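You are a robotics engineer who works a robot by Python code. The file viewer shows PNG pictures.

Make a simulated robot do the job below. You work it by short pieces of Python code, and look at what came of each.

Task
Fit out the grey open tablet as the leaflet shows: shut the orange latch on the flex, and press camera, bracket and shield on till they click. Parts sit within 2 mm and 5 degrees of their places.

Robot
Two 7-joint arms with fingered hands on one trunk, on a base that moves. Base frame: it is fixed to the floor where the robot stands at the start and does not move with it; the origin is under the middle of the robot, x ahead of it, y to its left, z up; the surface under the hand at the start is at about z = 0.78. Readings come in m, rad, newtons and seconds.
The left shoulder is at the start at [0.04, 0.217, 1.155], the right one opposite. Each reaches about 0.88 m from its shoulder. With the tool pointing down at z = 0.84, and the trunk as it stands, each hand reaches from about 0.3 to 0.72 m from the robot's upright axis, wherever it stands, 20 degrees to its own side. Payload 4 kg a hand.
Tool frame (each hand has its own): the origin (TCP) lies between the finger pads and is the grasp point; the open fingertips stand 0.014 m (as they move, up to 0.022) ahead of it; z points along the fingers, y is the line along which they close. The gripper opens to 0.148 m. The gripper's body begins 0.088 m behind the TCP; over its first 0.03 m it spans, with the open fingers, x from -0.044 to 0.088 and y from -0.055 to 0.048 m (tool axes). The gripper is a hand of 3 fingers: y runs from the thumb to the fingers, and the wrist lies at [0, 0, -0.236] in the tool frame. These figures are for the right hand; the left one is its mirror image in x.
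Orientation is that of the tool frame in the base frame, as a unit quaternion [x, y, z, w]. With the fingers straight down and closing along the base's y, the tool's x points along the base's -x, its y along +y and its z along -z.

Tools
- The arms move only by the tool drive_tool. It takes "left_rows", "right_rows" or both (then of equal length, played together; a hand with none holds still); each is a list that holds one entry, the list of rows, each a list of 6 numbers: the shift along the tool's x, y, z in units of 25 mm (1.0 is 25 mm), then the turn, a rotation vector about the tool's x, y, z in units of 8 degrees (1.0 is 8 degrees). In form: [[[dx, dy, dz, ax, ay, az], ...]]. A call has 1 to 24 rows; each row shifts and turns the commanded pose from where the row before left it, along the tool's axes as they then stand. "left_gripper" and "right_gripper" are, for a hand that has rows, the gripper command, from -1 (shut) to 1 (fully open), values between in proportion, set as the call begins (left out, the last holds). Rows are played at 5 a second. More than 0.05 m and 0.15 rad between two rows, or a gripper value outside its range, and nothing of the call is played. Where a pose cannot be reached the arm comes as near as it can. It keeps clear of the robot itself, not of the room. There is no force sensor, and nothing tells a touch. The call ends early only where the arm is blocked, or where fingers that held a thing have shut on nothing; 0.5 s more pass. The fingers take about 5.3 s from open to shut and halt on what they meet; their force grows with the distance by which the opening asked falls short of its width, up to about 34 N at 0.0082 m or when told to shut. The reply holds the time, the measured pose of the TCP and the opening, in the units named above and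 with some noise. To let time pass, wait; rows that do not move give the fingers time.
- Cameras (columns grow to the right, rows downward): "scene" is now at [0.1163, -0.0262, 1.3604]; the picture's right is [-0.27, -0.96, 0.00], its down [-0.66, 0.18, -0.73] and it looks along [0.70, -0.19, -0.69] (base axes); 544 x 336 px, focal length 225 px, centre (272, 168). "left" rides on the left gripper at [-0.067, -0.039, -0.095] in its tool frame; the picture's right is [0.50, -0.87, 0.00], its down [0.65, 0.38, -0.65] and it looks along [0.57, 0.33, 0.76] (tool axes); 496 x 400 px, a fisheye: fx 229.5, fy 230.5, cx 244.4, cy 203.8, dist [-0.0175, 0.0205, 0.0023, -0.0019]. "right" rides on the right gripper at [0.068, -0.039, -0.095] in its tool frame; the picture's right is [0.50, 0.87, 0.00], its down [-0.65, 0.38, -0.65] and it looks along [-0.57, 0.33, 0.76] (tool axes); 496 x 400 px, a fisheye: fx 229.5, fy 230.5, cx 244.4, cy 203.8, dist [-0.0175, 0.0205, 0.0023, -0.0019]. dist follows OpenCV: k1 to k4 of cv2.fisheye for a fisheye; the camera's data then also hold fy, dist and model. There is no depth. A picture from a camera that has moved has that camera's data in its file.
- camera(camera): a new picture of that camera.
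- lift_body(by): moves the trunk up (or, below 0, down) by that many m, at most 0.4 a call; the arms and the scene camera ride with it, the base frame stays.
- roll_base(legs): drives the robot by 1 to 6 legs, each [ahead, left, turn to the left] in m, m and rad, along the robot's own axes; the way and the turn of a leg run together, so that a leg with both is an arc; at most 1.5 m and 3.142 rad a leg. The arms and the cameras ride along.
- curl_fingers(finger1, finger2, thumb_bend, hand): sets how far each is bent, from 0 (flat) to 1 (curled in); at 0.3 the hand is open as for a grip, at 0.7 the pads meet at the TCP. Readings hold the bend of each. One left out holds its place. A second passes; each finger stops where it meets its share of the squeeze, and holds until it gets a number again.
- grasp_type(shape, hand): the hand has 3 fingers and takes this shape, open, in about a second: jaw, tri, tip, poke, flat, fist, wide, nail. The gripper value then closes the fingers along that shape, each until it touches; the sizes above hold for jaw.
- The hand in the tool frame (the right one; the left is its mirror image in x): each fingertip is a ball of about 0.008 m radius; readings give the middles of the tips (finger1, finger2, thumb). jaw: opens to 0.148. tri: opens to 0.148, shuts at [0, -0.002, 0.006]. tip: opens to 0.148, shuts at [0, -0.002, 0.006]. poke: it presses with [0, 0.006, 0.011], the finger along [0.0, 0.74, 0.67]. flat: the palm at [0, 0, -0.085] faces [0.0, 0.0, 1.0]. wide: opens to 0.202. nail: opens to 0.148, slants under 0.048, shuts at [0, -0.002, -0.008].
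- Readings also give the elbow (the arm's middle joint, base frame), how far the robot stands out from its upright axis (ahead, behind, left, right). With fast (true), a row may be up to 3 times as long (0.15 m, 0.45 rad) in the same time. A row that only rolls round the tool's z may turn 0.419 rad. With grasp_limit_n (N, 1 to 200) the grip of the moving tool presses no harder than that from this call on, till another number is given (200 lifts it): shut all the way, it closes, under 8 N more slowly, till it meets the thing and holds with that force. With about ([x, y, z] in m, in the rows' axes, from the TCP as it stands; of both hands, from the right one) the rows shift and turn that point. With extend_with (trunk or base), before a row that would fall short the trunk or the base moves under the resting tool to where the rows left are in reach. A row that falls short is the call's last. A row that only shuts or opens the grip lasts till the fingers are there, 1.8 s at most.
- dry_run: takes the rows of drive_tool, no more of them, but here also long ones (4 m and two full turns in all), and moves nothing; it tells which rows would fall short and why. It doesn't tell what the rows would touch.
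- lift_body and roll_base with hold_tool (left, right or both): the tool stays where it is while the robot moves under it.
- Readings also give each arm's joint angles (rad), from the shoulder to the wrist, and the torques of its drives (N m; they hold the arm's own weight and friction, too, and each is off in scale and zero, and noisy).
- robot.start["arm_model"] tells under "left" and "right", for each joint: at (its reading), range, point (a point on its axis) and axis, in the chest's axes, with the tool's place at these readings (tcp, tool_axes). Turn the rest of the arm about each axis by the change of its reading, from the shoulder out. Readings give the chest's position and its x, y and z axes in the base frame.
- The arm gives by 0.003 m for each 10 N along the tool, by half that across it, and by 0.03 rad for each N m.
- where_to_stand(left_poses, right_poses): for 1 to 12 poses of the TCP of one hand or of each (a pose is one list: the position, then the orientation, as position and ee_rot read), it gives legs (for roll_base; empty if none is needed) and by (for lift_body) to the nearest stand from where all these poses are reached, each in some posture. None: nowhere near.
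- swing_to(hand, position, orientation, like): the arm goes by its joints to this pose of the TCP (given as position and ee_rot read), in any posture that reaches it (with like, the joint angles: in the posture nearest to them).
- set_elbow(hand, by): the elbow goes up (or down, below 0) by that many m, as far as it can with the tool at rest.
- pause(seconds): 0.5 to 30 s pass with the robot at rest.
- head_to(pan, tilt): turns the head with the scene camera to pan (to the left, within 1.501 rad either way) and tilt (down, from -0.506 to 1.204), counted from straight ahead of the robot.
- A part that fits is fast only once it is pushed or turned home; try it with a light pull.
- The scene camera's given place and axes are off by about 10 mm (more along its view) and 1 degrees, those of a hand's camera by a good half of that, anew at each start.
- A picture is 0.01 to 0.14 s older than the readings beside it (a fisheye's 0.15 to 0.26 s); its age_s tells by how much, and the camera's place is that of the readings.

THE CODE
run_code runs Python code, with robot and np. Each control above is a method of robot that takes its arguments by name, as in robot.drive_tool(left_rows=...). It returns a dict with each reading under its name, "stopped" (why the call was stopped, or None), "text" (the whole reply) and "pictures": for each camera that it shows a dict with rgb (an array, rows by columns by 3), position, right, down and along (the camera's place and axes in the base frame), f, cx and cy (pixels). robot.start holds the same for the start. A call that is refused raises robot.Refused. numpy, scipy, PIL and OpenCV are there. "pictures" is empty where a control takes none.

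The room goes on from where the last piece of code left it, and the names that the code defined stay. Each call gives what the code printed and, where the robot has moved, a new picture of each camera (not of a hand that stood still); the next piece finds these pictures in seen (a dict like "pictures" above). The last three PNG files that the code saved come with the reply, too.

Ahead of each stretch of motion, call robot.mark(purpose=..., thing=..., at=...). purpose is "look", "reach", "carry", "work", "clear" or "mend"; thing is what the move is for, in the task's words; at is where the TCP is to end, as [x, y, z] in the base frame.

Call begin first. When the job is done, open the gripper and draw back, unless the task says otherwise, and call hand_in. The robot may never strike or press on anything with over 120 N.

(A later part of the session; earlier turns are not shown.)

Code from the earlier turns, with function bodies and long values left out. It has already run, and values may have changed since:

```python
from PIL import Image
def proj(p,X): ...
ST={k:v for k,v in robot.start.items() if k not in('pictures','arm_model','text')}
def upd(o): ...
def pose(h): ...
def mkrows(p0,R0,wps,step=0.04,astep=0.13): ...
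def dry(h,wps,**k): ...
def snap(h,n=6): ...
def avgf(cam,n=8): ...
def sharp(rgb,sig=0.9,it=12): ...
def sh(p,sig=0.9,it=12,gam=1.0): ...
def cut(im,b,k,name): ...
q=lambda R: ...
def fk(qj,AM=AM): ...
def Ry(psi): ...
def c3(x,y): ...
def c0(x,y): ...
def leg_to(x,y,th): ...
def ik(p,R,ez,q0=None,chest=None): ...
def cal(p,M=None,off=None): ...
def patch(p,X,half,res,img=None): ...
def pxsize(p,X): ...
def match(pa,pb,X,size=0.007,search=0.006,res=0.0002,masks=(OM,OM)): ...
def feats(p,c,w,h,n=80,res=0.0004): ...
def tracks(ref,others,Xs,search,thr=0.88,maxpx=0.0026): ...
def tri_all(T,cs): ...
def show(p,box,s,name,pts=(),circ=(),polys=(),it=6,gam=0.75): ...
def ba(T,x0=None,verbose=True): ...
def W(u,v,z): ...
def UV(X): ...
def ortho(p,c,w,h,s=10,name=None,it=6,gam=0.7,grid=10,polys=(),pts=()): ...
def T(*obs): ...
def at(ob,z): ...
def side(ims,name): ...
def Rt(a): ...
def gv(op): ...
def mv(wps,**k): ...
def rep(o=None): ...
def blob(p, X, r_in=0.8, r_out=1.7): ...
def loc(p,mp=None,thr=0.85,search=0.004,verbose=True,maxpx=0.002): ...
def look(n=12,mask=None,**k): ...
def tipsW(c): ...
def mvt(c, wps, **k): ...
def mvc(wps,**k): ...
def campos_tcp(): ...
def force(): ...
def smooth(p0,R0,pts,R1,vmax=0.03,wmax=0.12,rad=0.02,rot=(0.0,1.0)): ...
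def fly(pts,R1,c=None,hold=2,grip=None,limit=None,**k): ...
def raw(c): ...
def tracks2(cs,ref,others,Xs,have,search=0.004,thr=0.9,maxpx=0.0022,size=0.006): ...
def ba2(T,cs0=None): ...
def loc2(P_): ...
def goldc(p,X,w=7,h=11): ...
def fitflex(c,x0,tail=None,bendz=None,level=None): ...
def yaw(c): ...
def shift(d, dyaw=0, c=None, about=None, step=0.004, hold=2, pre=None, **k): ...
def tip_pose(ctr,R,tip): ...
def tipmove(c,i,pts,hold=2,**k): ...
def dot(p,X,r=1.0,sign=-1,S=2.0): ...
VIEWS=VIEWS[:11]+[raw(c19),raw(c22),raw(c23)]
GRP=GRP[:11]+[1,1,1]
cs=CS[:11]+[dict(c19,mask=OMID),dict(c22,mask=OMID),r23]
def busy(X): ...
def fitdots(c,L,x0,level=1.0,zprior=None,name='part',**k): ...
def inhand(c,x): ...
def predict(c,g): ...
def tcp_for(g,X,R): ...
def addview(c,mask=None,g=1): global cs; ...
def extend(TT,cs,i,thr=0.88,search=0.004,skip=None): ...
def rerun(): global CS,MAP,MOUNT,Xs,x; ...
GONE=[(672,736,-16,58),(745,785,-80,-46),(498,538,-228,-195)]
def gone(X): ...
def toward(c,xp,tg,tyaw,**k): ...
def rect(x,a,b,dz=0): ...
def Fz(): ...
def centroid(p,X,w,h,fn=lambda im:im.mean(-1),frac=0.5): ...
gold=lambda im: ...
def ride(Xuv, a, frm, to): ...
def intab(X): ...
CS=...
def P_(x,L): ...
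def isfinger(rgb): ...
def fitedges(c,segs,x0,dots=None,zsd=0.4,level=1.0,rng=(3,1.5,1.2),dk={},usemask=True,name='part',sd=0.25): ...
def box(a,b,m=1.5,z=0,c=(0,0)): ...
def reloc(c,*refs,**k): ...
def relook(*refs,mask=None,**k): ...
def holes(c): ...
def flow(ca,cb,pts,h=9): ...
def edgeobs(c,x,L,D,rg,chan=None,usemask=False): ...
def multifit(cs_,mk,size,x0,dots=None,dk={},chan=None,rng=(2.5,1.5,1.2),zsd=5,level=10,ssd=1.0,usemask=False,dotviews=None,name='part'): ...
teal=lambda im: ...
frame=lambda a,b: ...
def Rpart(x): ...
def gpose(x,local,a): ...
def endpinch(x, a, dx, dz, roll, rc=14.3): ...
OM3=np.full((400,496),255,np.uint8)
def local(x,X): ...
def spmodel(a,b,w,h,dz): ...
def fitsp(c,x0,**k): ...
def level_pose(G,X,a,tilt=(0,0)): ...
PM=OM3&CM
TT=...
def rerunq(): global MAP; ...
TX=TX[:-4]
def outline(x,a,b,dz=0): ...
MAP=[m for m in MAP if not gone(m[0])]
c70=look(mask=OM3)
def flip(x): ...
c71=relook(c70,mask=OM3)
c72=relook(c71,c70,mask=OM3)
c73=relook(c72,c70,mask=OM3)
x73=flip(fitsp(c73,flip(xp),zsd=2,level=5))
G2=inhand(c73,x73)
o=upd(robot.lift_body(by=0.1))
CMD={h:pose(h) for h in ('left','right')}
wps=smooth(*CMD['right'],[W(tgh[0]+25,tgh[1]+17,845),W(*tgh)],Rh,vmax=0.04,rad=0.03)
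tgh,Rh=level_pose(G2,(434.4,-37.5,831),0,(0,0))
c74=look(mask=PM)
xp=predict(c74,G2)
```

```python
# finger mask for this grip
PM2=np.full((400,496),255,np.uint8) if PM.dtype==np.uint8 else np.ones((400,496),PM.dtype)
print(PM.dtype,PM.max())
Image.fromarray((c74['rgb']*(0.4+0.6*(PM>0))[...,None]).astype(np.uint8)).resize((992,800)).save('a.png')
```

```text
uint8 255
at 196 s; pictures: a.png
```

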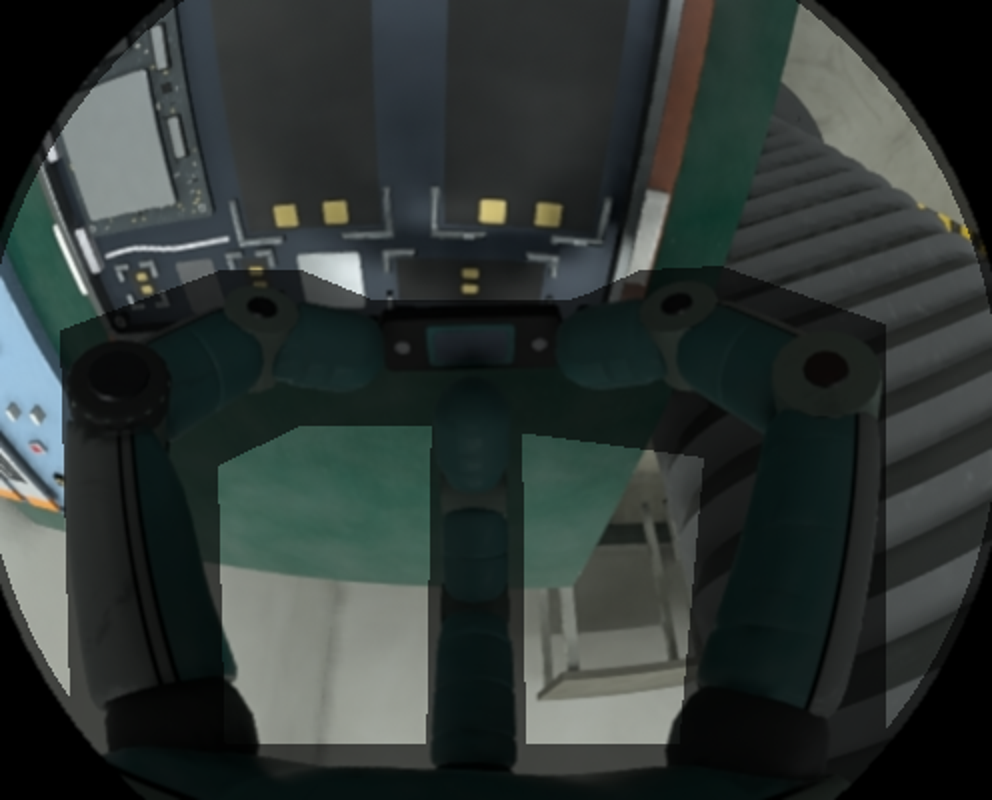

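```python
def intab(X):
    u,v,z=UV(X);return 388<u<563 and -279<v<-22
i=addview(c74,g=5)
print(i,extend(TT,cs,i),extend(TX,cs,i))
F=[W(u,v,807.5) for u,v in [(482.5,-60.8),(468.5,-60.8),(429.3,-61),(415.6,-61),(434,-40.5),(495,-44)]]+[W(u,v,809) for u,v in [(497,-56),(456,-56.5),(442,-56.5),(402,-57),(455,-49),(413,-49),(497,-67),(455,-67),(443,-67),(401.5,-67)]]+feats(c74,W(525,-85,810),0.09,0.06,30)
new=tracks2(cs,i,[0,2,14,16,18,11,12],F,[],search=0.003,thr=0.85)
for t in new: print(UV(t[0]),[k for k,_ in t[1]])
TX+=new;rerunq();print(UV(CS[i]['tcp'][0]))
c74=CS[i];c74['mask']=PM;c74['read']=VIEWS[i]['tcp']
x74=flip(fitsp(c74,flip(xp),zsd=2,level=5))
side([ortho(c74,(434,-46,809.3),44,70,14),ortho(c74,(434,-46,807.4),44,70,14)],'a.png')
```

```text
19 10 0
[482.6  -60.71 807.28] [19, 0, 14, 16]
[468.52 -60.78 807.45] [19, 0, 14, 16]
[429.29 -60.83 807.09] [19, 0, 2]
[415.54 -60.85 807.14] [19, 0, 2]
[497.6  -66.63 808.  ] [19, 0]
[443.46 -65.16 804.02] [19, 0]
[ 516.55 -105.41  810.82] [19, 0, 2, 12]
[554.03 -57.22 807.84] [19, 2, 14]
[517.06 -71.46 810.17] [19, 14]
[548.11 -71.77 809.9 ] [19, 2]
[507.1  -69.86 809.  ] [19, 0, 14, 16]
[ -3.5343   6.307    3.6333 -11.2493   1.5486   4.9344]  [' [ 0.15 -0.3   0.34 -0.48  0.74 -0.12]] ', 'med 0.09643793262652718 n per view [74 27 66 21 50 37 35 34 31 31 30 56 46 42 34 13 27 16 15 21]']
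[432.48 -24.73 831.14]
part [433.42 -38.12 832.44  -0.27  -1.61 182.61  20.17  12.02  15.61   4.86   0.41] sd [0.02 0.08 0.11 0.23 0.45 0.36] n [92] med 0.1
at 196 s; pictures: a.png
```

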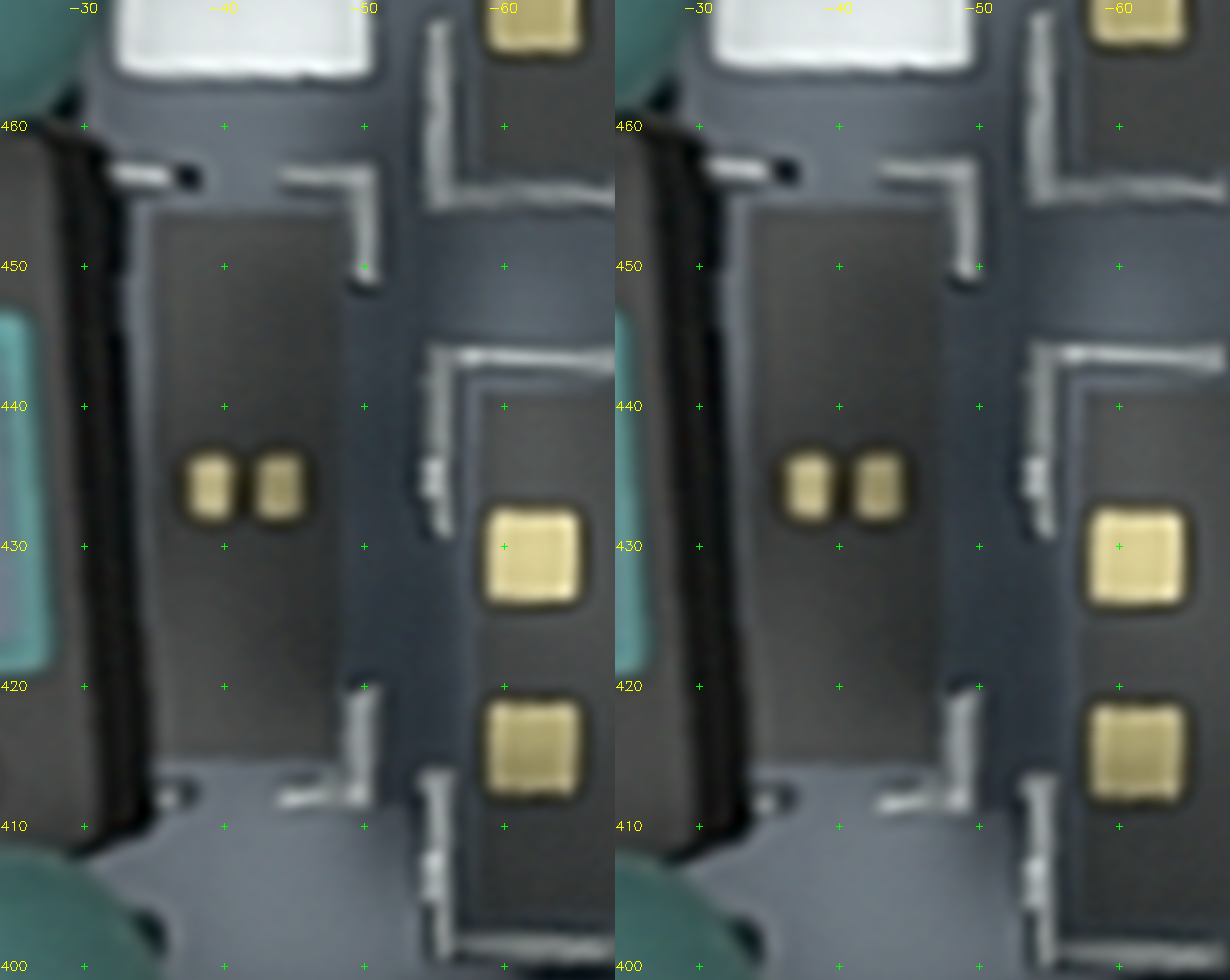

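```python
c74=loc(dict(raw(c74),mask=PM))
x74=flip(fitsp(c74,flip(xp),zsd=2,level=5));print([local(x74,t) for t in tipsW(c74)])
ims=[]
for z in (808,811):
    ims.append(np.hstack([ortho(c,(473,-42,z),36,36,10,grid=5)[0] for c in (c74,CS[14],CS[16],CS[0])]))
Image.fromarray(np.vstack(ims)).save('a.png')
```

```text
loc n 19 med 0.1 corr [ 0.77 -1.    0.66] [-0.24  1.06  0.07] sd [0.05 0.08 0.15] TCP [433.05 -25.47 831.46] yaw 62.78 zaxis [ -6.11 103.18]
part [433.41 -38.14 832.46  -0.24  -1.64 182.6   20.17  12.02  15.61   4.86   0.41] sd [0.02 0.08 0.11 0.23 0.46 0.36] n [91] med 0.1
[array([-26.11,  -4.33,   5.03]), array([ 0.19, 11.58, 10.91]), array([27.86, -3.91,  4.77])]
at 196 s; pictures: a.png
```

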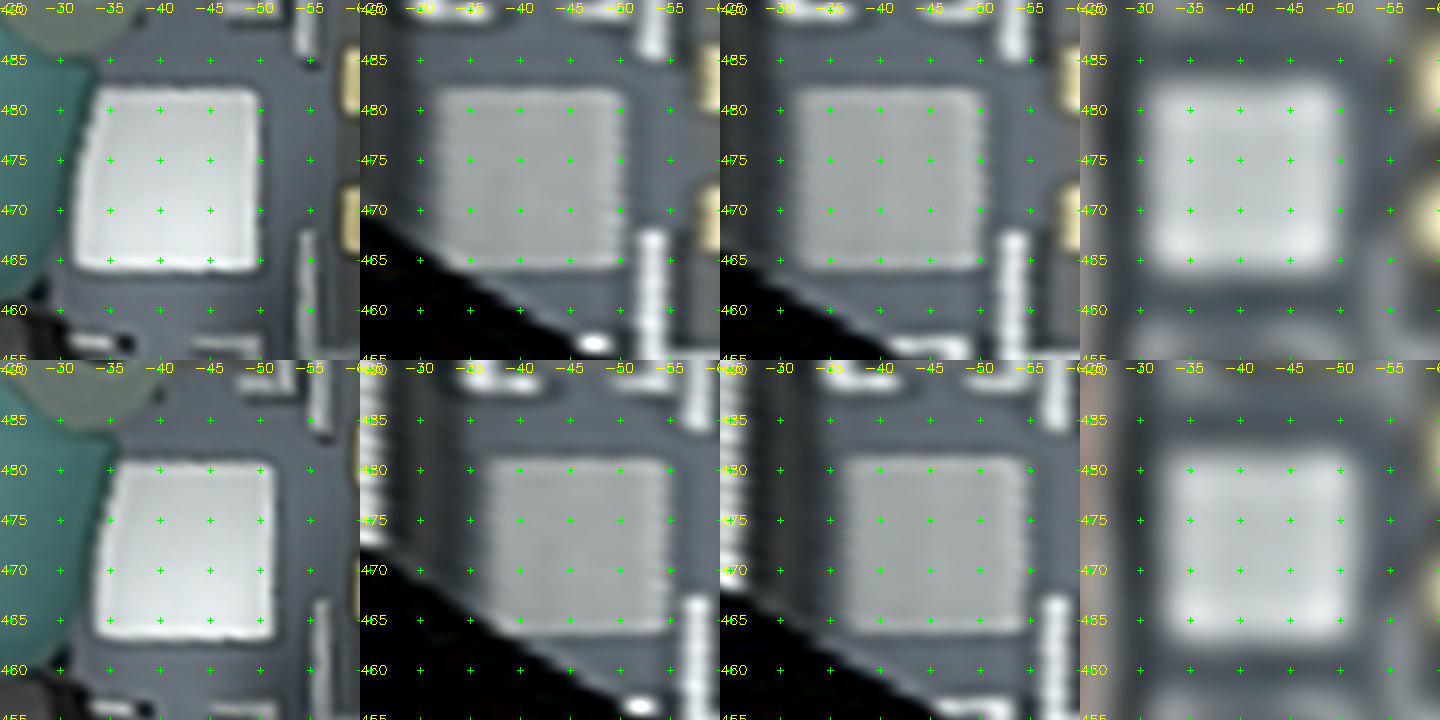

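```python
G2=inhand(c74,x74);SPK2=np.array([434.3,-40.45])
tg,Rg=level_pose(G2,(*SPK2,815.8),0,(0,-0.5))
fly([(tg[0],tg[1],tg[2]+6),tg],Rg,c=c74,vmax=0.006,rad=0.004,hold=2)
c75=look(mask=PM)
xp=predict(c75,G2);print(xp)
x75=flip(fitsp(c75,flip(xp),zsd=2,level=5))
show(c75,(130,90,350,220),5,'a.png',polys=[[W(*p) for p in rect(np.r_[SPK2,809.3,0,0,0],44.2,17.9)]]);
```

```text
t 197.2 uvz [434.97 -27.93 815.6 ] err [ 0.48 -0.16  0.74] deg [-0.1  -0.33 -0.39] open 0.0347 q [0.435, 1.379, -1.248, 2.379, -2.67, 1.279, 1.794] tau [3.83, 10.73, 4.92, 3.95, -0.03, 0.08, -0.01]
loc n 9 med 0.22 corr [ 0.03 -0.61 -1.05] [0.15 1.82 3.67] sd [0.05 0.09 0.16] TCP [435.   -28.54 814.55] yaw 59.93 zaxis [-16.8  107.16]
[434.76   -41.22   815.51    -0.0956  -0.7257  -0.1759]
part [435.64 -41.48 815.18   0.79   2.28 181.16  20.18  12.01  15.62   4.86   0.39] sd [0.03 0.11 0.14 0.24 0.56 0.46] n [70] med 0.1
at 197 s; pictures: scene, right, a.png
```

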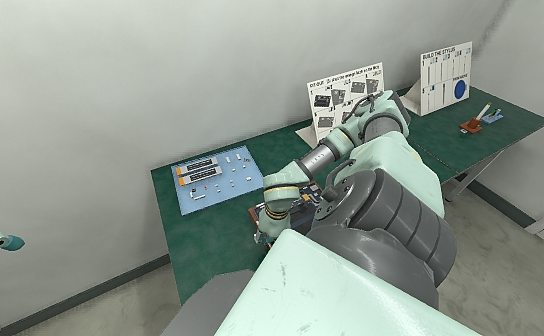

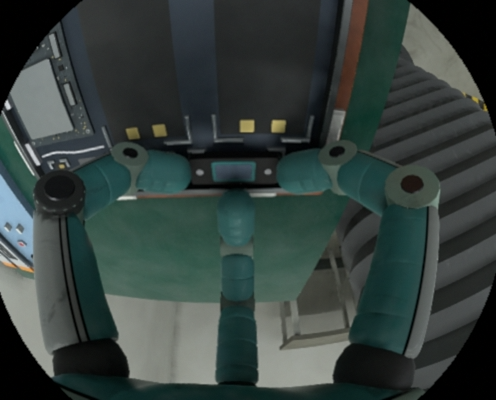

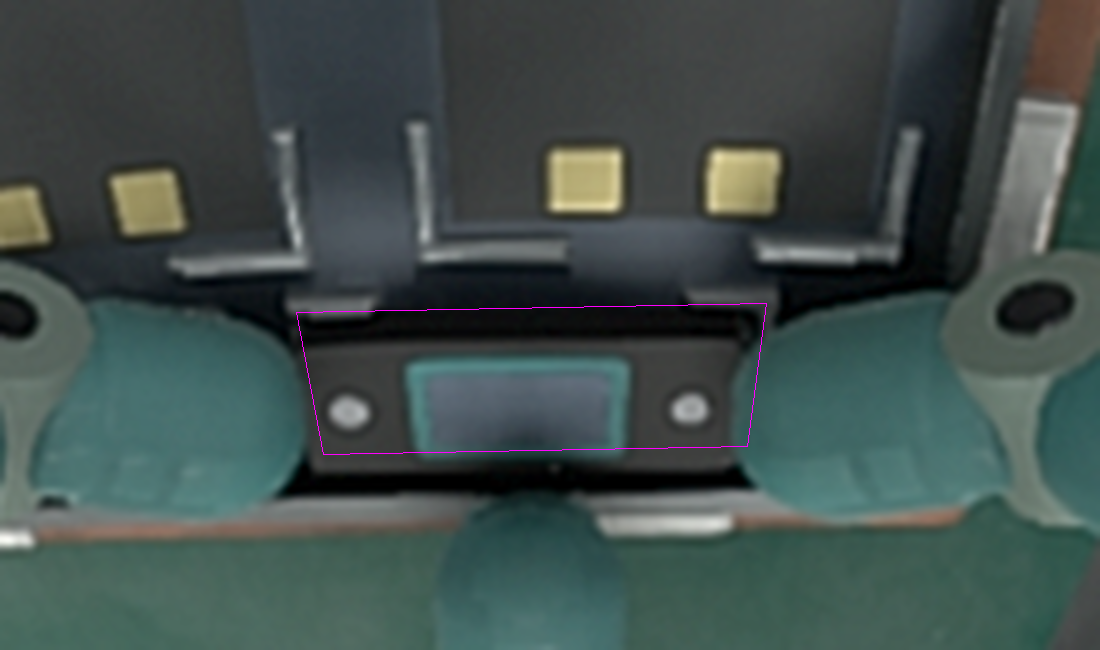

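```python
for c in (c72,c73,c74,c75): print(np.round(np.array(c['tips'])*1e3,1).tolist())
c75b=relook(c74,mask=PM)
x75b=flip(fitsp(c75b,flip(x75),zsd=2,level=5))
print(np.round(np.array(c75b['tips'])*1e3,1).tolist(),[local(x75b,t) for t in tipsW(c75b)])
side([ortho(c75b,(434,-46,809.3),44,70,14,polys=[outline(x75b,42,15.7,-4.9)],gam=0.5),ortho(c75b,(434,-46,815.2),44,70,14,polys=[outline(x75b,42,15.7)],gam=0.5)],'a.png')
```

```text
[[24.8, 15.7, -7.6], [-0.5, 0.1, -10.9], [0.6, -32.5, -6.8]]
[[25.7, 14.6, -8.2], [0.0, 0.4, -11.9], [0.6, -32.5, -6.8]]
[[27.3, 14.9, -7.0], [0.0, 0.4, -11.9], [0.1, -31.7, -8.3]]
[[27.3, 14.9, -7.0], [0.0, 0.4, -11.9], [-1.0, -32.3, -6.9]]
loc n 10 med 0.15 corr [ 0.02 -0.58 -1.12] [-0.    1.34  4.14] sd [0.05 0.08 0.15] TCP [434.99 -28.52 814.48] yaw 59.96 zaxis [-16.37 107.  ]
part [435.64 -41.41 815.08   0.94   2.12 541.07  20.17  12.01  15.62   4.86   0.4 ] sd [0.03 0.1  0.13 0.24 0.55 0.46] n [70] med 0.11
[[27.3, 14.9, -7.0], [0.0, 0.4, -11.9], [-1.0, -32.3, -6.9]] [array([-27.31,  -3.44,   4.12]), array([-1.  , 12.02, 11.03]), array([27.71, -3.4 ,  5.25])]
at 197 s; pictures: a.png
```

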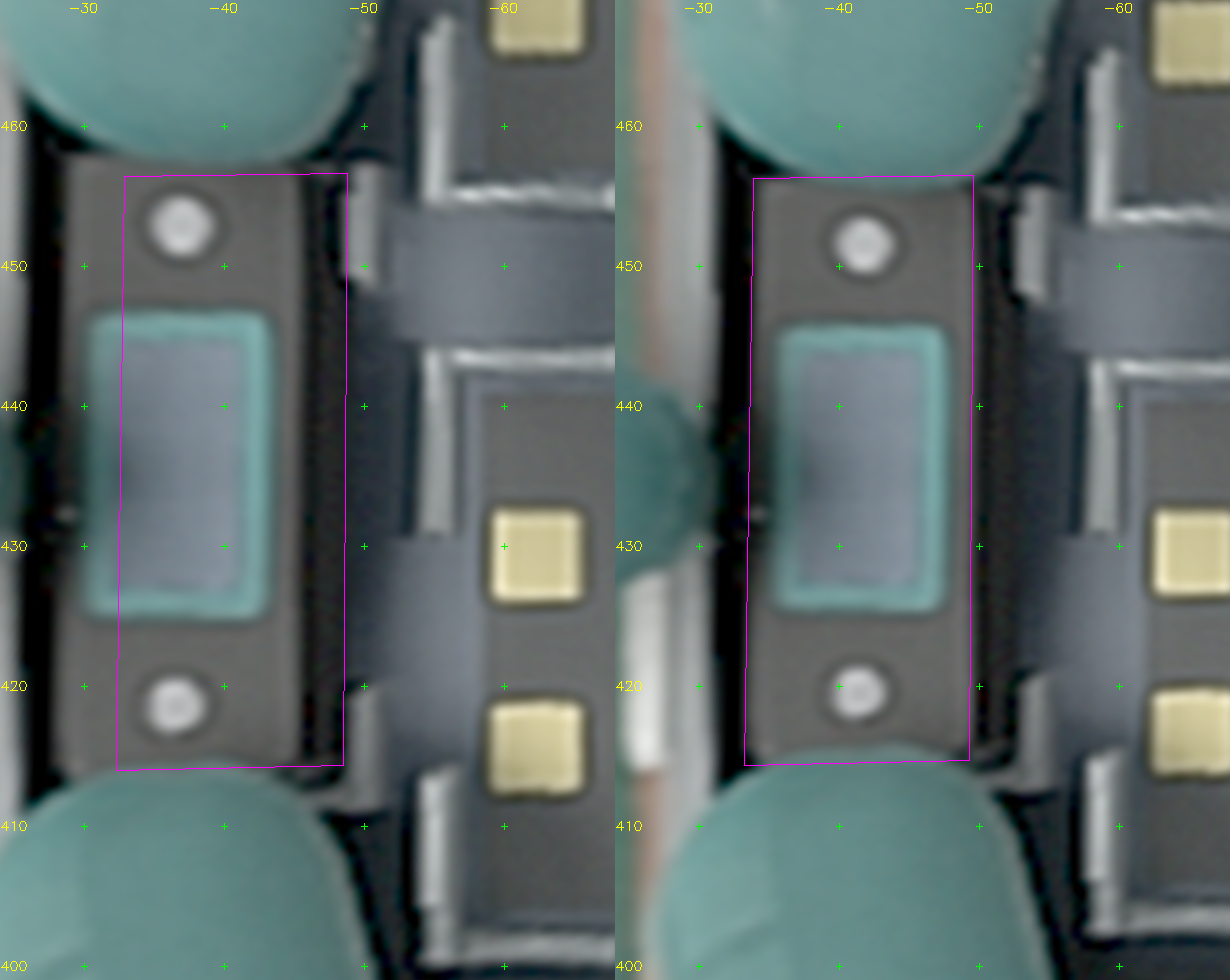

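```python
x75b[5]-=720
print(x75b)
shift((SPK2[0]-x75b[0],SPK2[1]-x75b[1],0),(0,-1.0,-0.8),c=c75b,about=x75b[:3],hold=2)
c76=relook(c74,c75b,mask=PM)
G2=inhand(c75b,x75b);xp=predict(c76,G2);print(xp)
x76=flip(fitsp(c76,flip(xp),zsd=2,level=5));x76[5]-=360
side([ortho(c76,(434,-46,809.3),44,70,14,polys=[outline(x76,42,15.7,-4.9)],gam=0.5),ortho(c76,(434,-46,815.2),44,70,14,polys=[outline(x76,42,15.7)],gam=0.5)],'a.png')
```

```text
[435.6443 -41.4145 815.0768   0.9401   2.1235   1.0735]
t 198.0 uvz [432.92 -25.16 814.9 ] err [-0.91  2.38  0.43] deg [ 0.34  0.08 -0.1 ] open 0.0347 q [0.424, 1.375, -1.248, 2.391, -2.705, 1.283, 1.827] tau [3.79, 11.5, 5.12, 4.92, -0.06, 0.02, -0.03]
loc n 21 med 0.18 corr [ 1.35 -1.99 -1.75] [-0.1   1.36  2.95] sd [0.04 0.07 0.14] TCP [434.27 -27.15 813.15] yaw 59.27 zaxis [ -0.32 112.92]
[434.75   -40.06   813.68     1.2964   1.2655   0.3668]
part [434.64 -40.49 814.13   1.28  -1.82 177.54  20.17  12.    15.65   4.89   0.42] sd [0.02 0.11 0.14 0.25 0.5  0.4 ] n [75] med 0.12
at 198 s; pictures: scene, a.png
```

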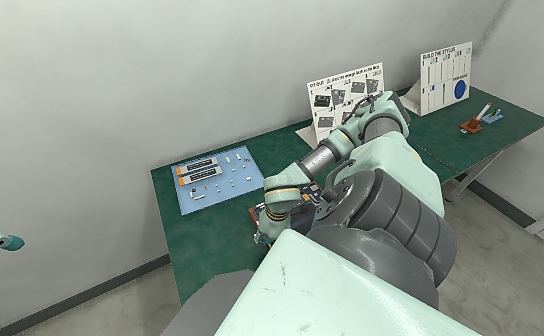

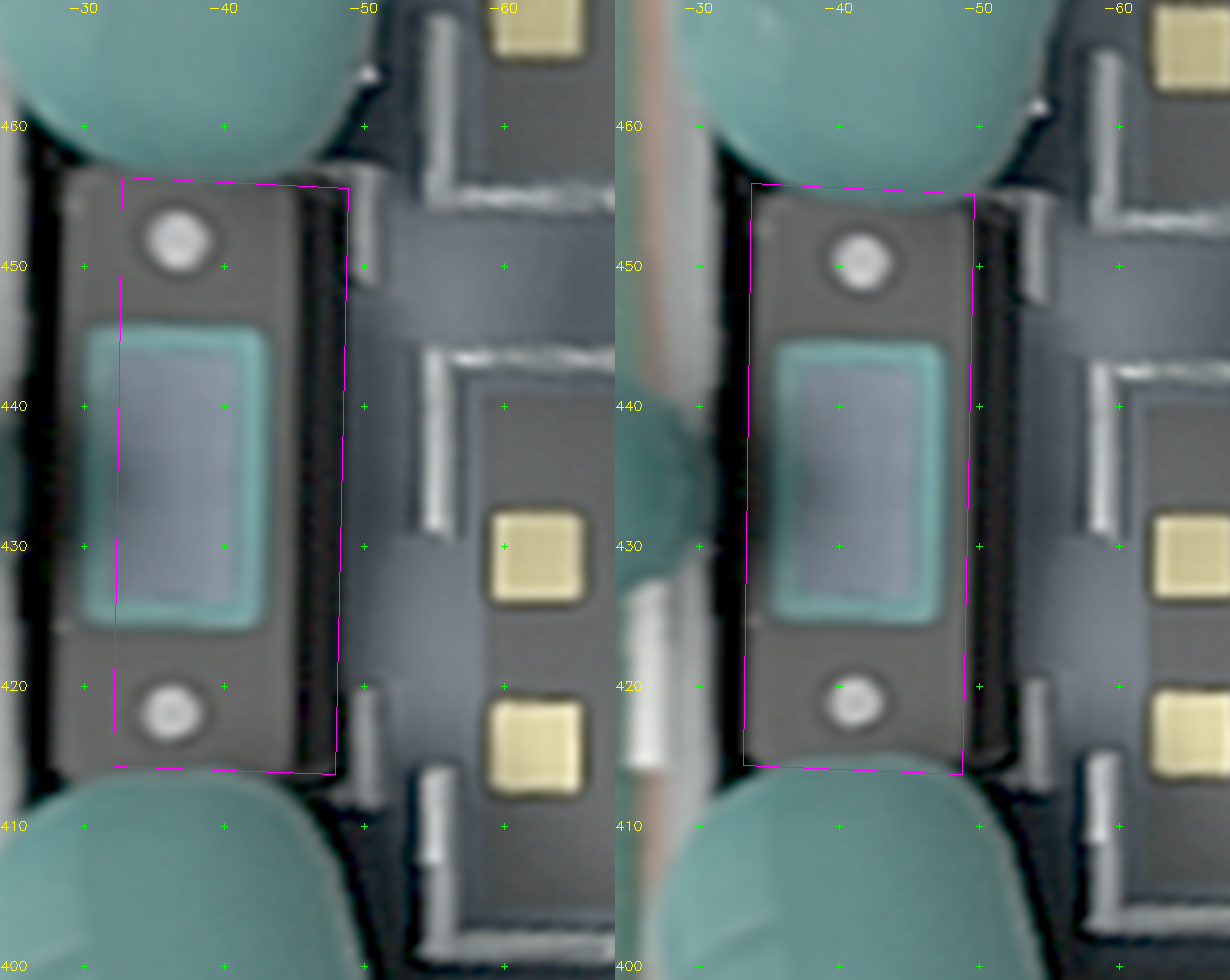

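```python
TAU0=np.array(ST['right_joint torques'])
shift((-0.3,-0.3,-2.0),0.9,c=c76,about=x76[:3],step=0.001,pre=2.0,hold=2)
c77=relook(c74,c76,mask=PM)
xp=predict(c77,G2);print(xp,Fz())
x77=flip(fitsp(c77,flip(np.r_[xp[:3],0,0,0]),zsd=2,level=0.7));x77[5]-=360
side([ortho(c77,(434,-46,809.3),44,70,14,polys=[outline(x77,42,15.7,-4.9)],gam=0.5),ortho(c77,(434,-46,812.3),44,70,14,polys=[outline(np.r_[SPK2,812.3,0,0,0],42,15.7)],gam=0.5)],'a.png')
```

```text
t 199.1 uvz [433.13 -27.36 812.4 ] err [-0.63  0.1   1.25] deg [-0.02 -0.29 -0.21] open 0.0347 q [0.422, 1.374, -1.251, 2.388, -2.71, 1.281, 1.813] tau [3.56, 11.63, 4.28, 4.1, 0.09, 0.06, -0.04]
loc n 20 med 0.1 corr [ 0.96  0.54 -0.28] [-0.34 -1.6  -0.58] sd [0.04 0.07 0.14] TCP [434.09 -26.82 812.12] yaw 59.97 zaxis [  4.94 112.2 ]
[434.72   -39.72   812.66     1.2407   0.9022   1.0256] [-0.4  0.8  2.8]
part [434.63 -40.15 813.1    1.06  -0.63 179.48  20.17  12.01  15.65   4.89   0.42] sd [0.02 0.1  0.13 0.23 0.39 0.31] n [98] med 0.09
at 199 s; pictures: scene, a.png
```

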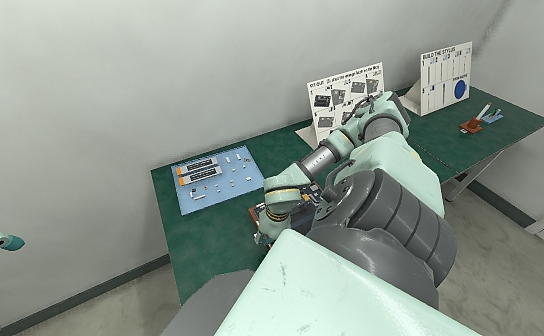

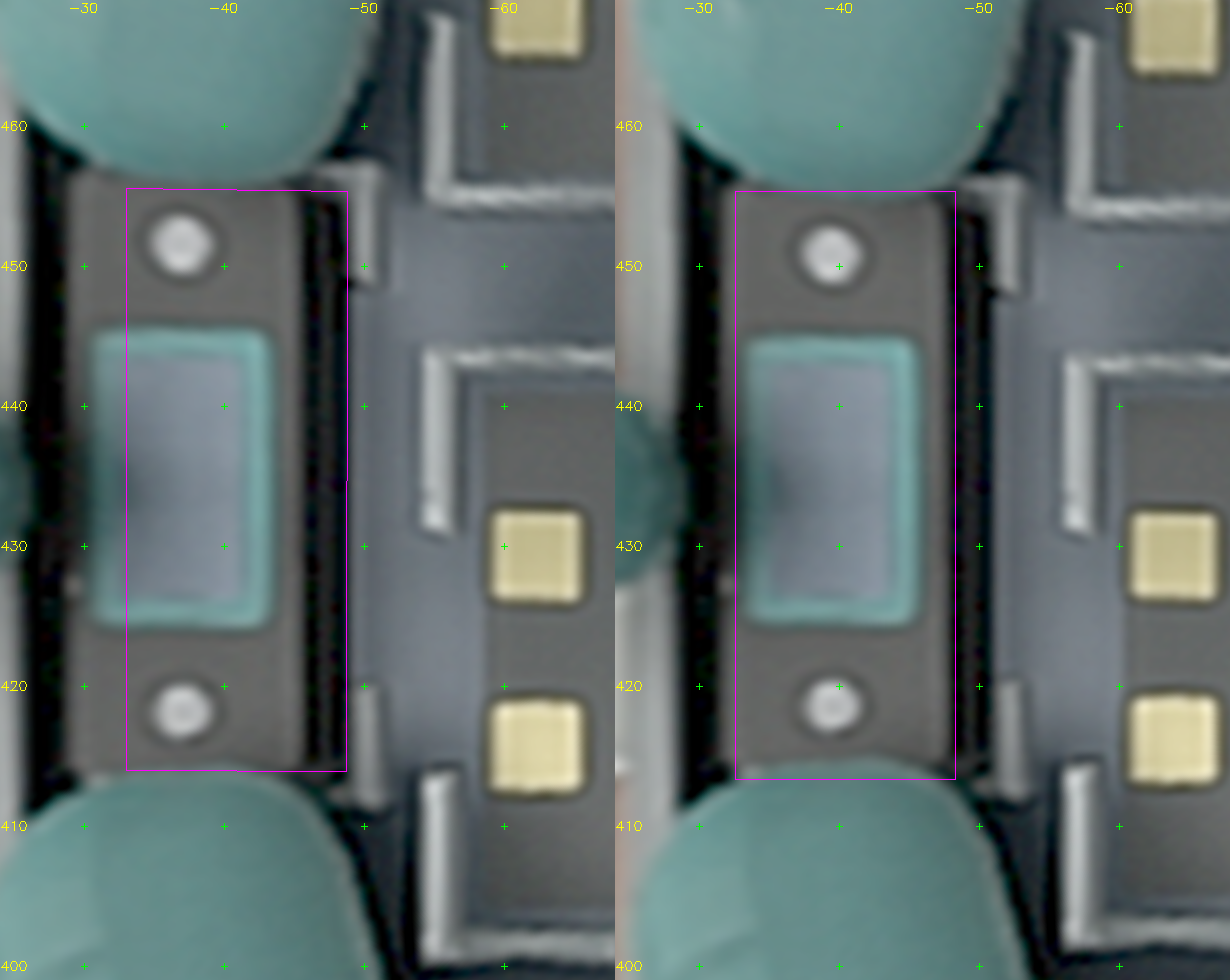

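```python
ims=[]
for z in (789,):
    ims.append(np.hstack([ortho(c,(745,85,z),36,36,10,grid=5)[0] for c in (CS[3],CS[4],CS[7],CS[8])]))
    ims.append(np.hstack([ortho(c,(754,126,z),36,36,10,grid=5)[0] for c in (CS[3],CS[7],c70,c71)]))
Image.fromarray(np.vstack(ims)).save('a.png')
side([np.rot90(show(CS[6],(320,150,390,185),12,None),2).copy(),np.rot90(show(CS[6],(215,35,260,70),12,None),2).copy()],'b.png')
Image.fromarray(np.rot90(show(CS[5],(100,0,496,300),3,None),2).copy()).save('c.png')
```

```text
at 199 s; pictures: a.png, b.png, c.png
```

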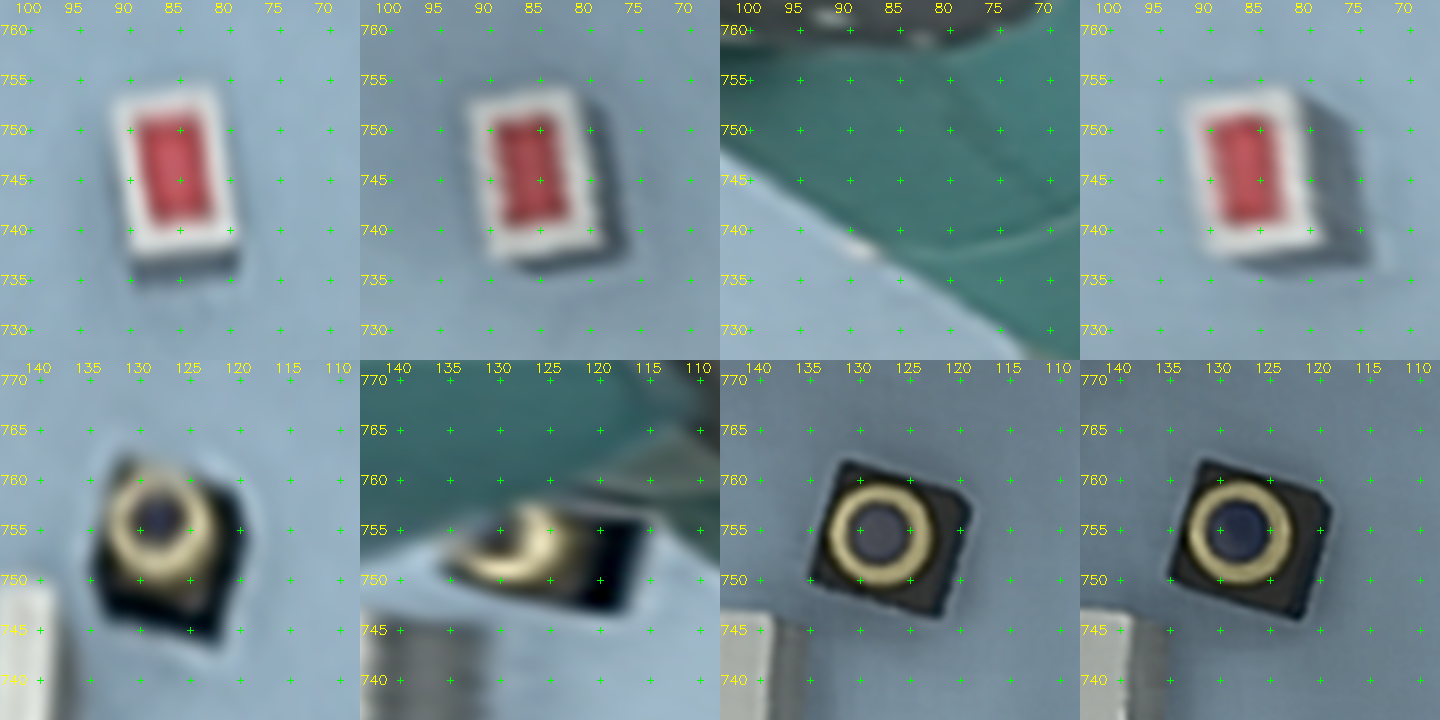

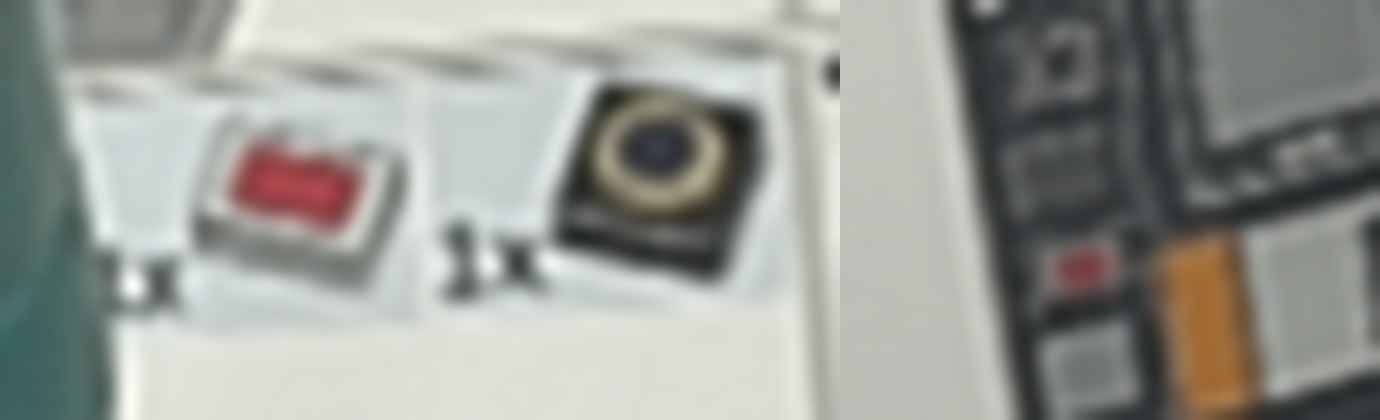

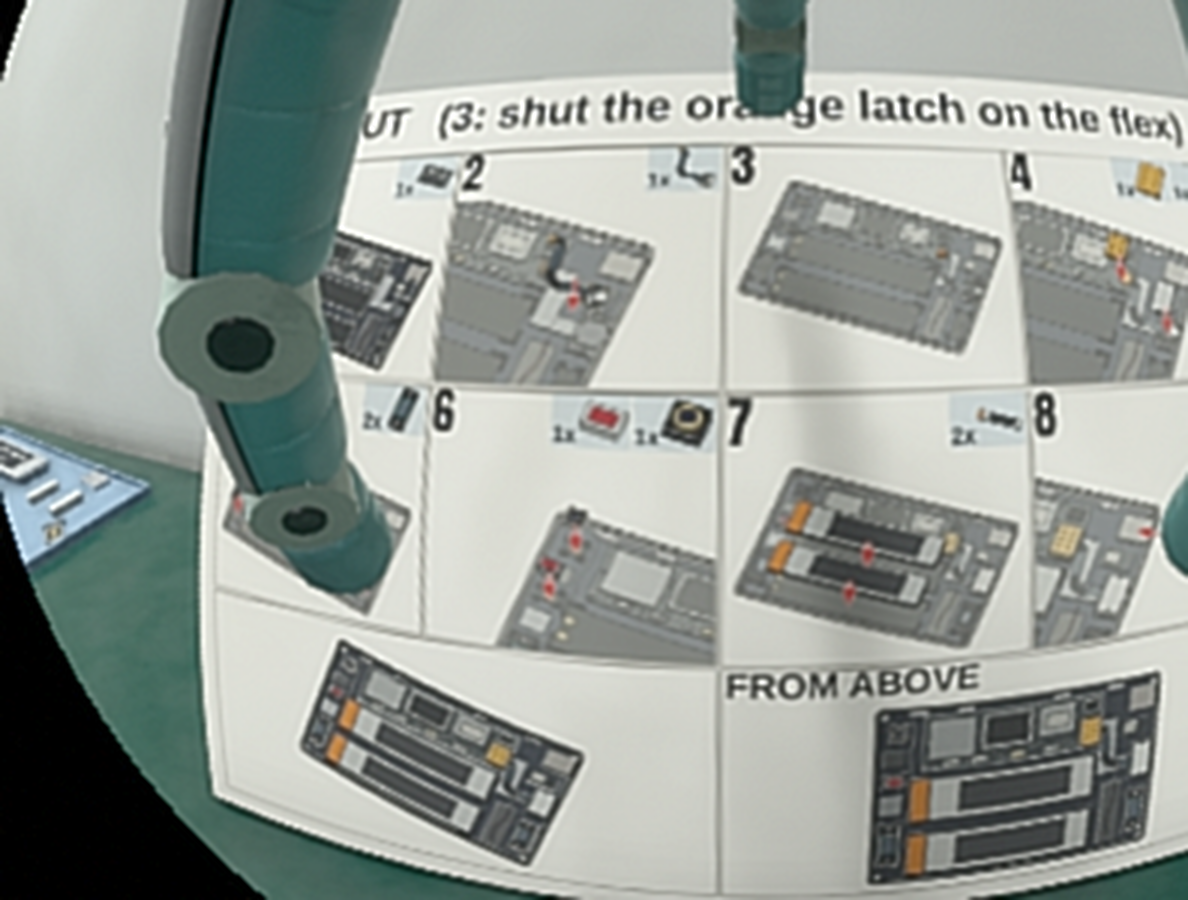

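```python
p0=UV(c77['tcp'][0])
robot.mark(purpose='clear',thing='speaker',at=list(W(p0[0]+6,p0[1]+2,838)))
mvc([],grip=gv(0.051),hold=1)
print(np.round(np.array(ST['right_fingertips'])*1e3,1))
c78=relook(c74,c77,mask=OM3)
x78=flip(fitsp(c78,flip(np.r_[SPK2,812.5,0,0,0]),zsd=2,level=1.5))
ortho(c78,(434,-46,812.3),64,90,10,'a.png',polys=[outline(np.r_[SPK2,812.3,0,0,0],42,15.7)],gam=0.5);
```

```text
t 201.1 uvz [433.1  -27.17 813.9 ] err [-0.66  0.29  2.75] deg [-0.46 -0.45 -0.32] open 0.052 q [0.422, 1.375, -1.251, 2.393, -2.719, 1.29, 1.817] tau [3.25, 10.23, 3.8, 3.38, 0.24, -0.16, -0.08]
[[ 29.7  16.6  -5.5]
 [-29.4  17.   -7.4]
 [  0.5 -37.6  -4.5]]
loc n 20 med 0.12 corr [-0.23 -0.1  -0.24] [-0.25 -1.75  2.47] sd [0.04 0.07 0.15] TCP [432.87 -27.26 813.66] yaw 60.06 zaxis [  7.86 104.73]
part [434.56 -39.98 811.55   0.58  -1.34 179.11  20.18  12.01  15.61   4.84   0.37] sd [0.02 0.09 0.12 0.24 0.47 0.35] n [90] med 0.1
at 201 s; pictures: scene, right, a.png
```

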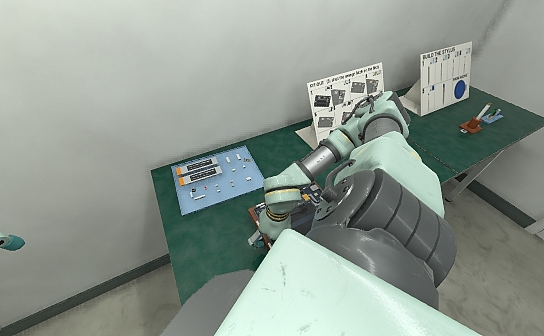

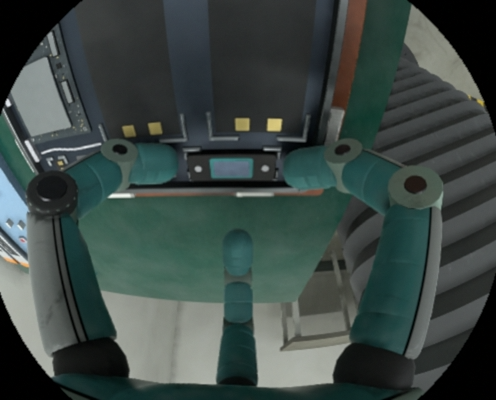

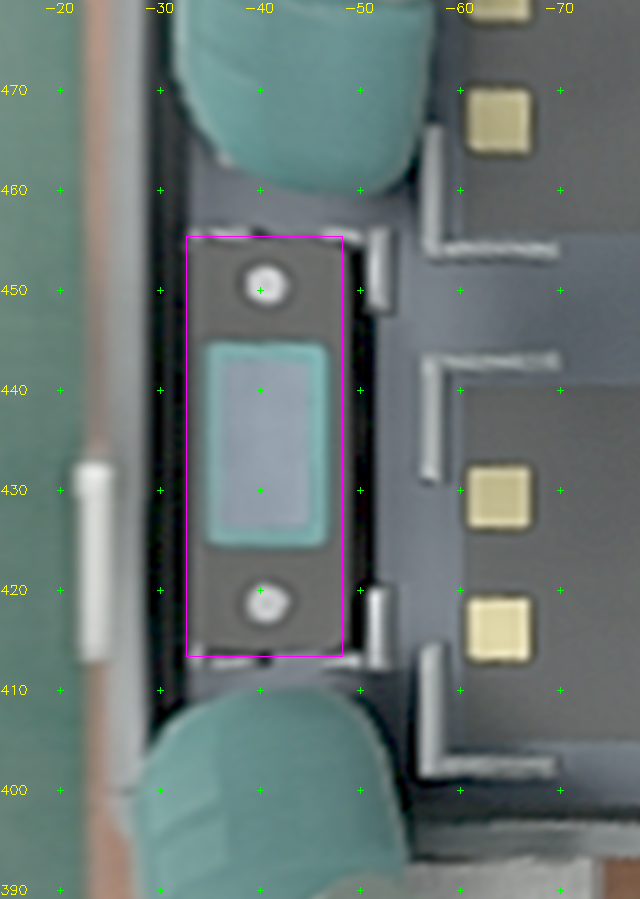

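```python
GONE+= [(700,760,148,180),(408,460,-54,-28)];MAP=[m for m in MAP if not gone(m[0])]
def swmodel(a,b,ra,rb,dz): return box(a,b,1.5)+box(ra,rb,1.2,dz)
xsw,SW=multifit([CS[3],CS[4],CS[8]],swmodel,[16,11,11,6.5,0.2],[745.5,85.8,789,0,0,8],level=0.3)
robot.mark(purpose='reach',thing='switch',at=list(W(xsw[0],xsw[1],786.5)))
p0=UV(c78['tcp'][0])
fly([(p0[0],p0[1],830),(512,-5,836)],Rt(56),c=c78,vmax=0.03,rad=0.012,rot=(0.2,1),hold=2)
c79=look(mask=OM3)
ortho(c79,(500,-60,809.3),90,140,9,'a.png');
```

```text
part [745.27  85.39 788.23  -0.35   0.12   8.33  13.81   9.69  10.44   6.26   1.44] sd [0.04 0.04 0.05 0.26 0.27 0.42] n [47, 62, 63] med 0.18
t 202.7 uvz [512.57  -2.85 834.2 ] err [ 0.57  2.15 -1.8 ] deg [0.61 0.54 0.2 ] open 0.0512 q [0.644, 1.248, -1.173, 2.204, -2.553, 1.59, 1.59] tau [7.48, 8.94, 5.78, 3.25, -0.03, 0.21, -0.06]
loc n 19 med 0.64 corr [-2.2  -2.21 -0.52] [-0.12 -3.04  2.91] sd [0.07 0.07 0.15] TCP [510.37  -5.06 833.68] yaw 56.36 zaxis [-6.38 10.44]
at 203 s; pictures: scene, right, a.png
```

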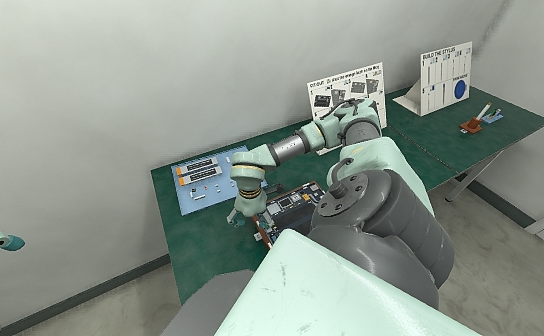

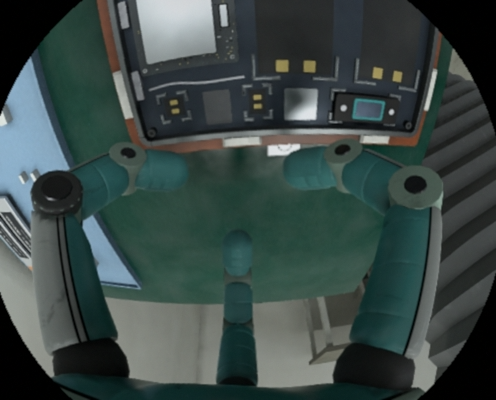

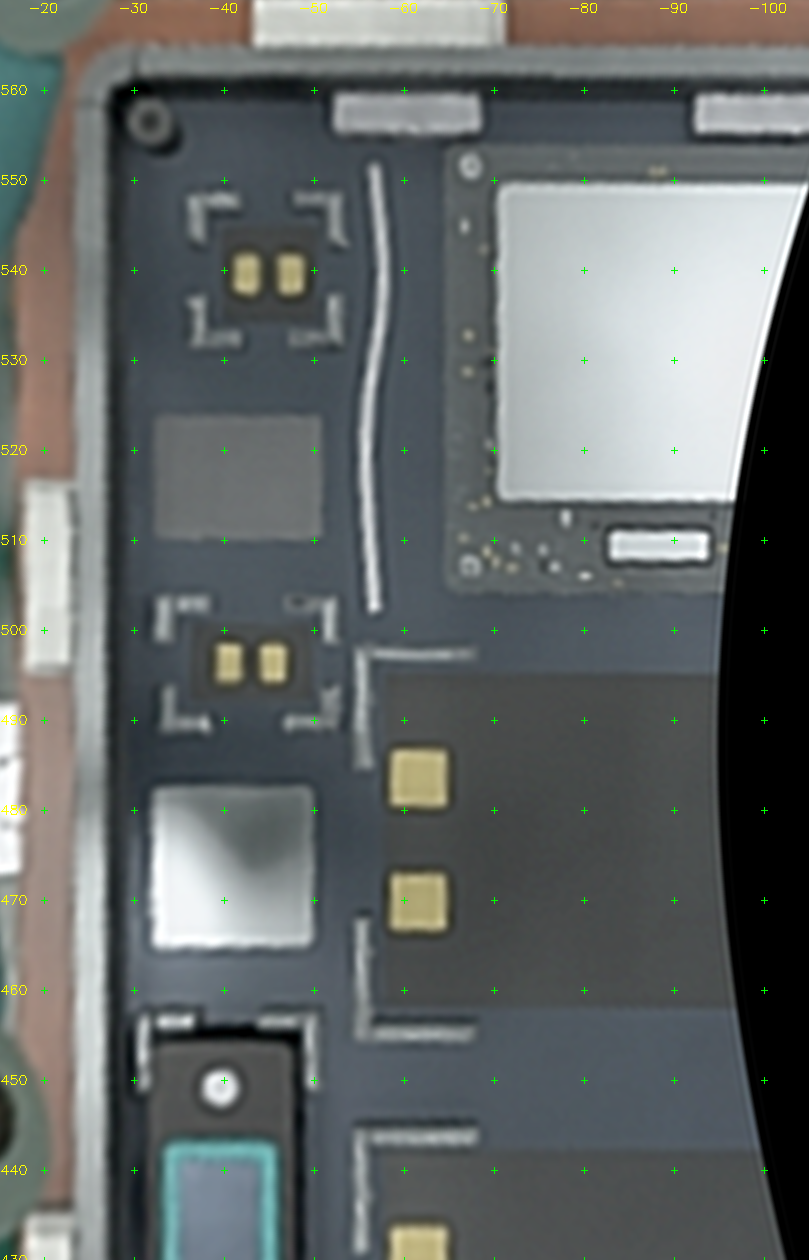

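```python
for X,uv in c79['ob']: print(UV(X),np.round(proj(c79,X)-uv,2))
i=addview(c79,g=5)
print(i,extend(TT,cs,i,skip=gone),extend(TX,cs,i,skip=gone))
F=[W(u,v,807.5) for u,v in [(539.7,-44.7),(496.3,-42.7),(523,-33),(523,-50),(511,-33),(511,-50),(482,-33),(482,-49),(465,-33),(465,-49),(503,-56.5)]]+feats(c79,W(530,-65,809.3),0.07,0.07,30)
new=tracks2(cs,i,[2,14,16,19,12],F,[t for t in TT+TX if t[1][-1][0]==i],search=0.003,thr=0.85)
for t in new: print(UV(t[0]),[k for k,_ in t[1]])
TX+=new;rerunq()
c79=loc(dict(raw(c79),mask=OM3))
```

```text
[482.08 -59.08 807.67] [0.13 0.67]
[468.74 -59.42 807.82] [0.49 0.69]
[522.31 -33.39 807.82] [0.   1.05]
[556.74 -68.39 809.98] [ 0.03 -1.72]
[556.59 -93.3  810.74] [-0.01 -1.03]
[469.92 -64.07 807.35] [-0.24 -0.98]
[430.49 -63.58 807.16] [ 0.04 -0.05]
[414.75 -58.88 807.18] [-0.21  0.6 ]
[483.72 -63.65 807.38] [ 0.06 -1.26]
[416.41 -63.89 807.07] [-0.29 -0.31]
[479.78 -48.53 808.07] [ 1.06 -1.23]
[482.42 -61.01 807.49] [ 0.2  -0.11]
[468.49 -60.95 807.6 ] [ 0.33 -0.15]
[429.29 -60.72 807.1 ] [-0.06  0.2 ]
[415.49 -60.7  807.23] [-0.1  -0.06]
[553.26 -58.09 808.27] [-1.08  0.03]
[516.65 -71.95 810.61] [-0.17  0.36]
[547.59 -72.39 810.2 ] [-0.06  0.24]
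[506.88 -70.25 809.22] [ 0.1  -0.25]
20 10 8
[510.94 -33.28 808.26] [20, 14, 16]
[510.98 -50.05 807.72] [20, 14, 16]
[481.92 -32.83 807.04] [20, 14, 16]
[465.02 -49.01 807.55] [20, 19]
[502.99 -56.77 809.05] [20, 19]
[557.12 -93.65 810.31] [20, 2]
[500.4  -57.38 809.16] [20, 19]
[557.44 -66.23 809.62] [20, 2, 19]
[512.54 -48.19 807.66] [20, 14, 16]
[521.84 -47.84 807.85] [20, 14, 16]
[512.51 -34.15 808.07] [20, 14, 16]
[ -3.4792   6.3286   3.6621 -11.3792   1.0856   5.5212]  [' [-1.57 -0.64 -0.55 -0.15 -0.87  1.11]] ', 'med 0.09694832968087555 n per view [74 27 68 21 50 37 35 34 31 31 30 56 46 42 40 13 33 16 15 25 29]']
loc n 26 med 0.15 corr [-1.9  -2.23 -0.43] [-0.27 -1.45  1.41] sd [0.06 0.06 0.13] TCP [510.67  -5.08 833.77] yaw 56.28 zaxis [-7.95 10.3 ]
at 203 s; pictures: none, as the robot has not moved
```

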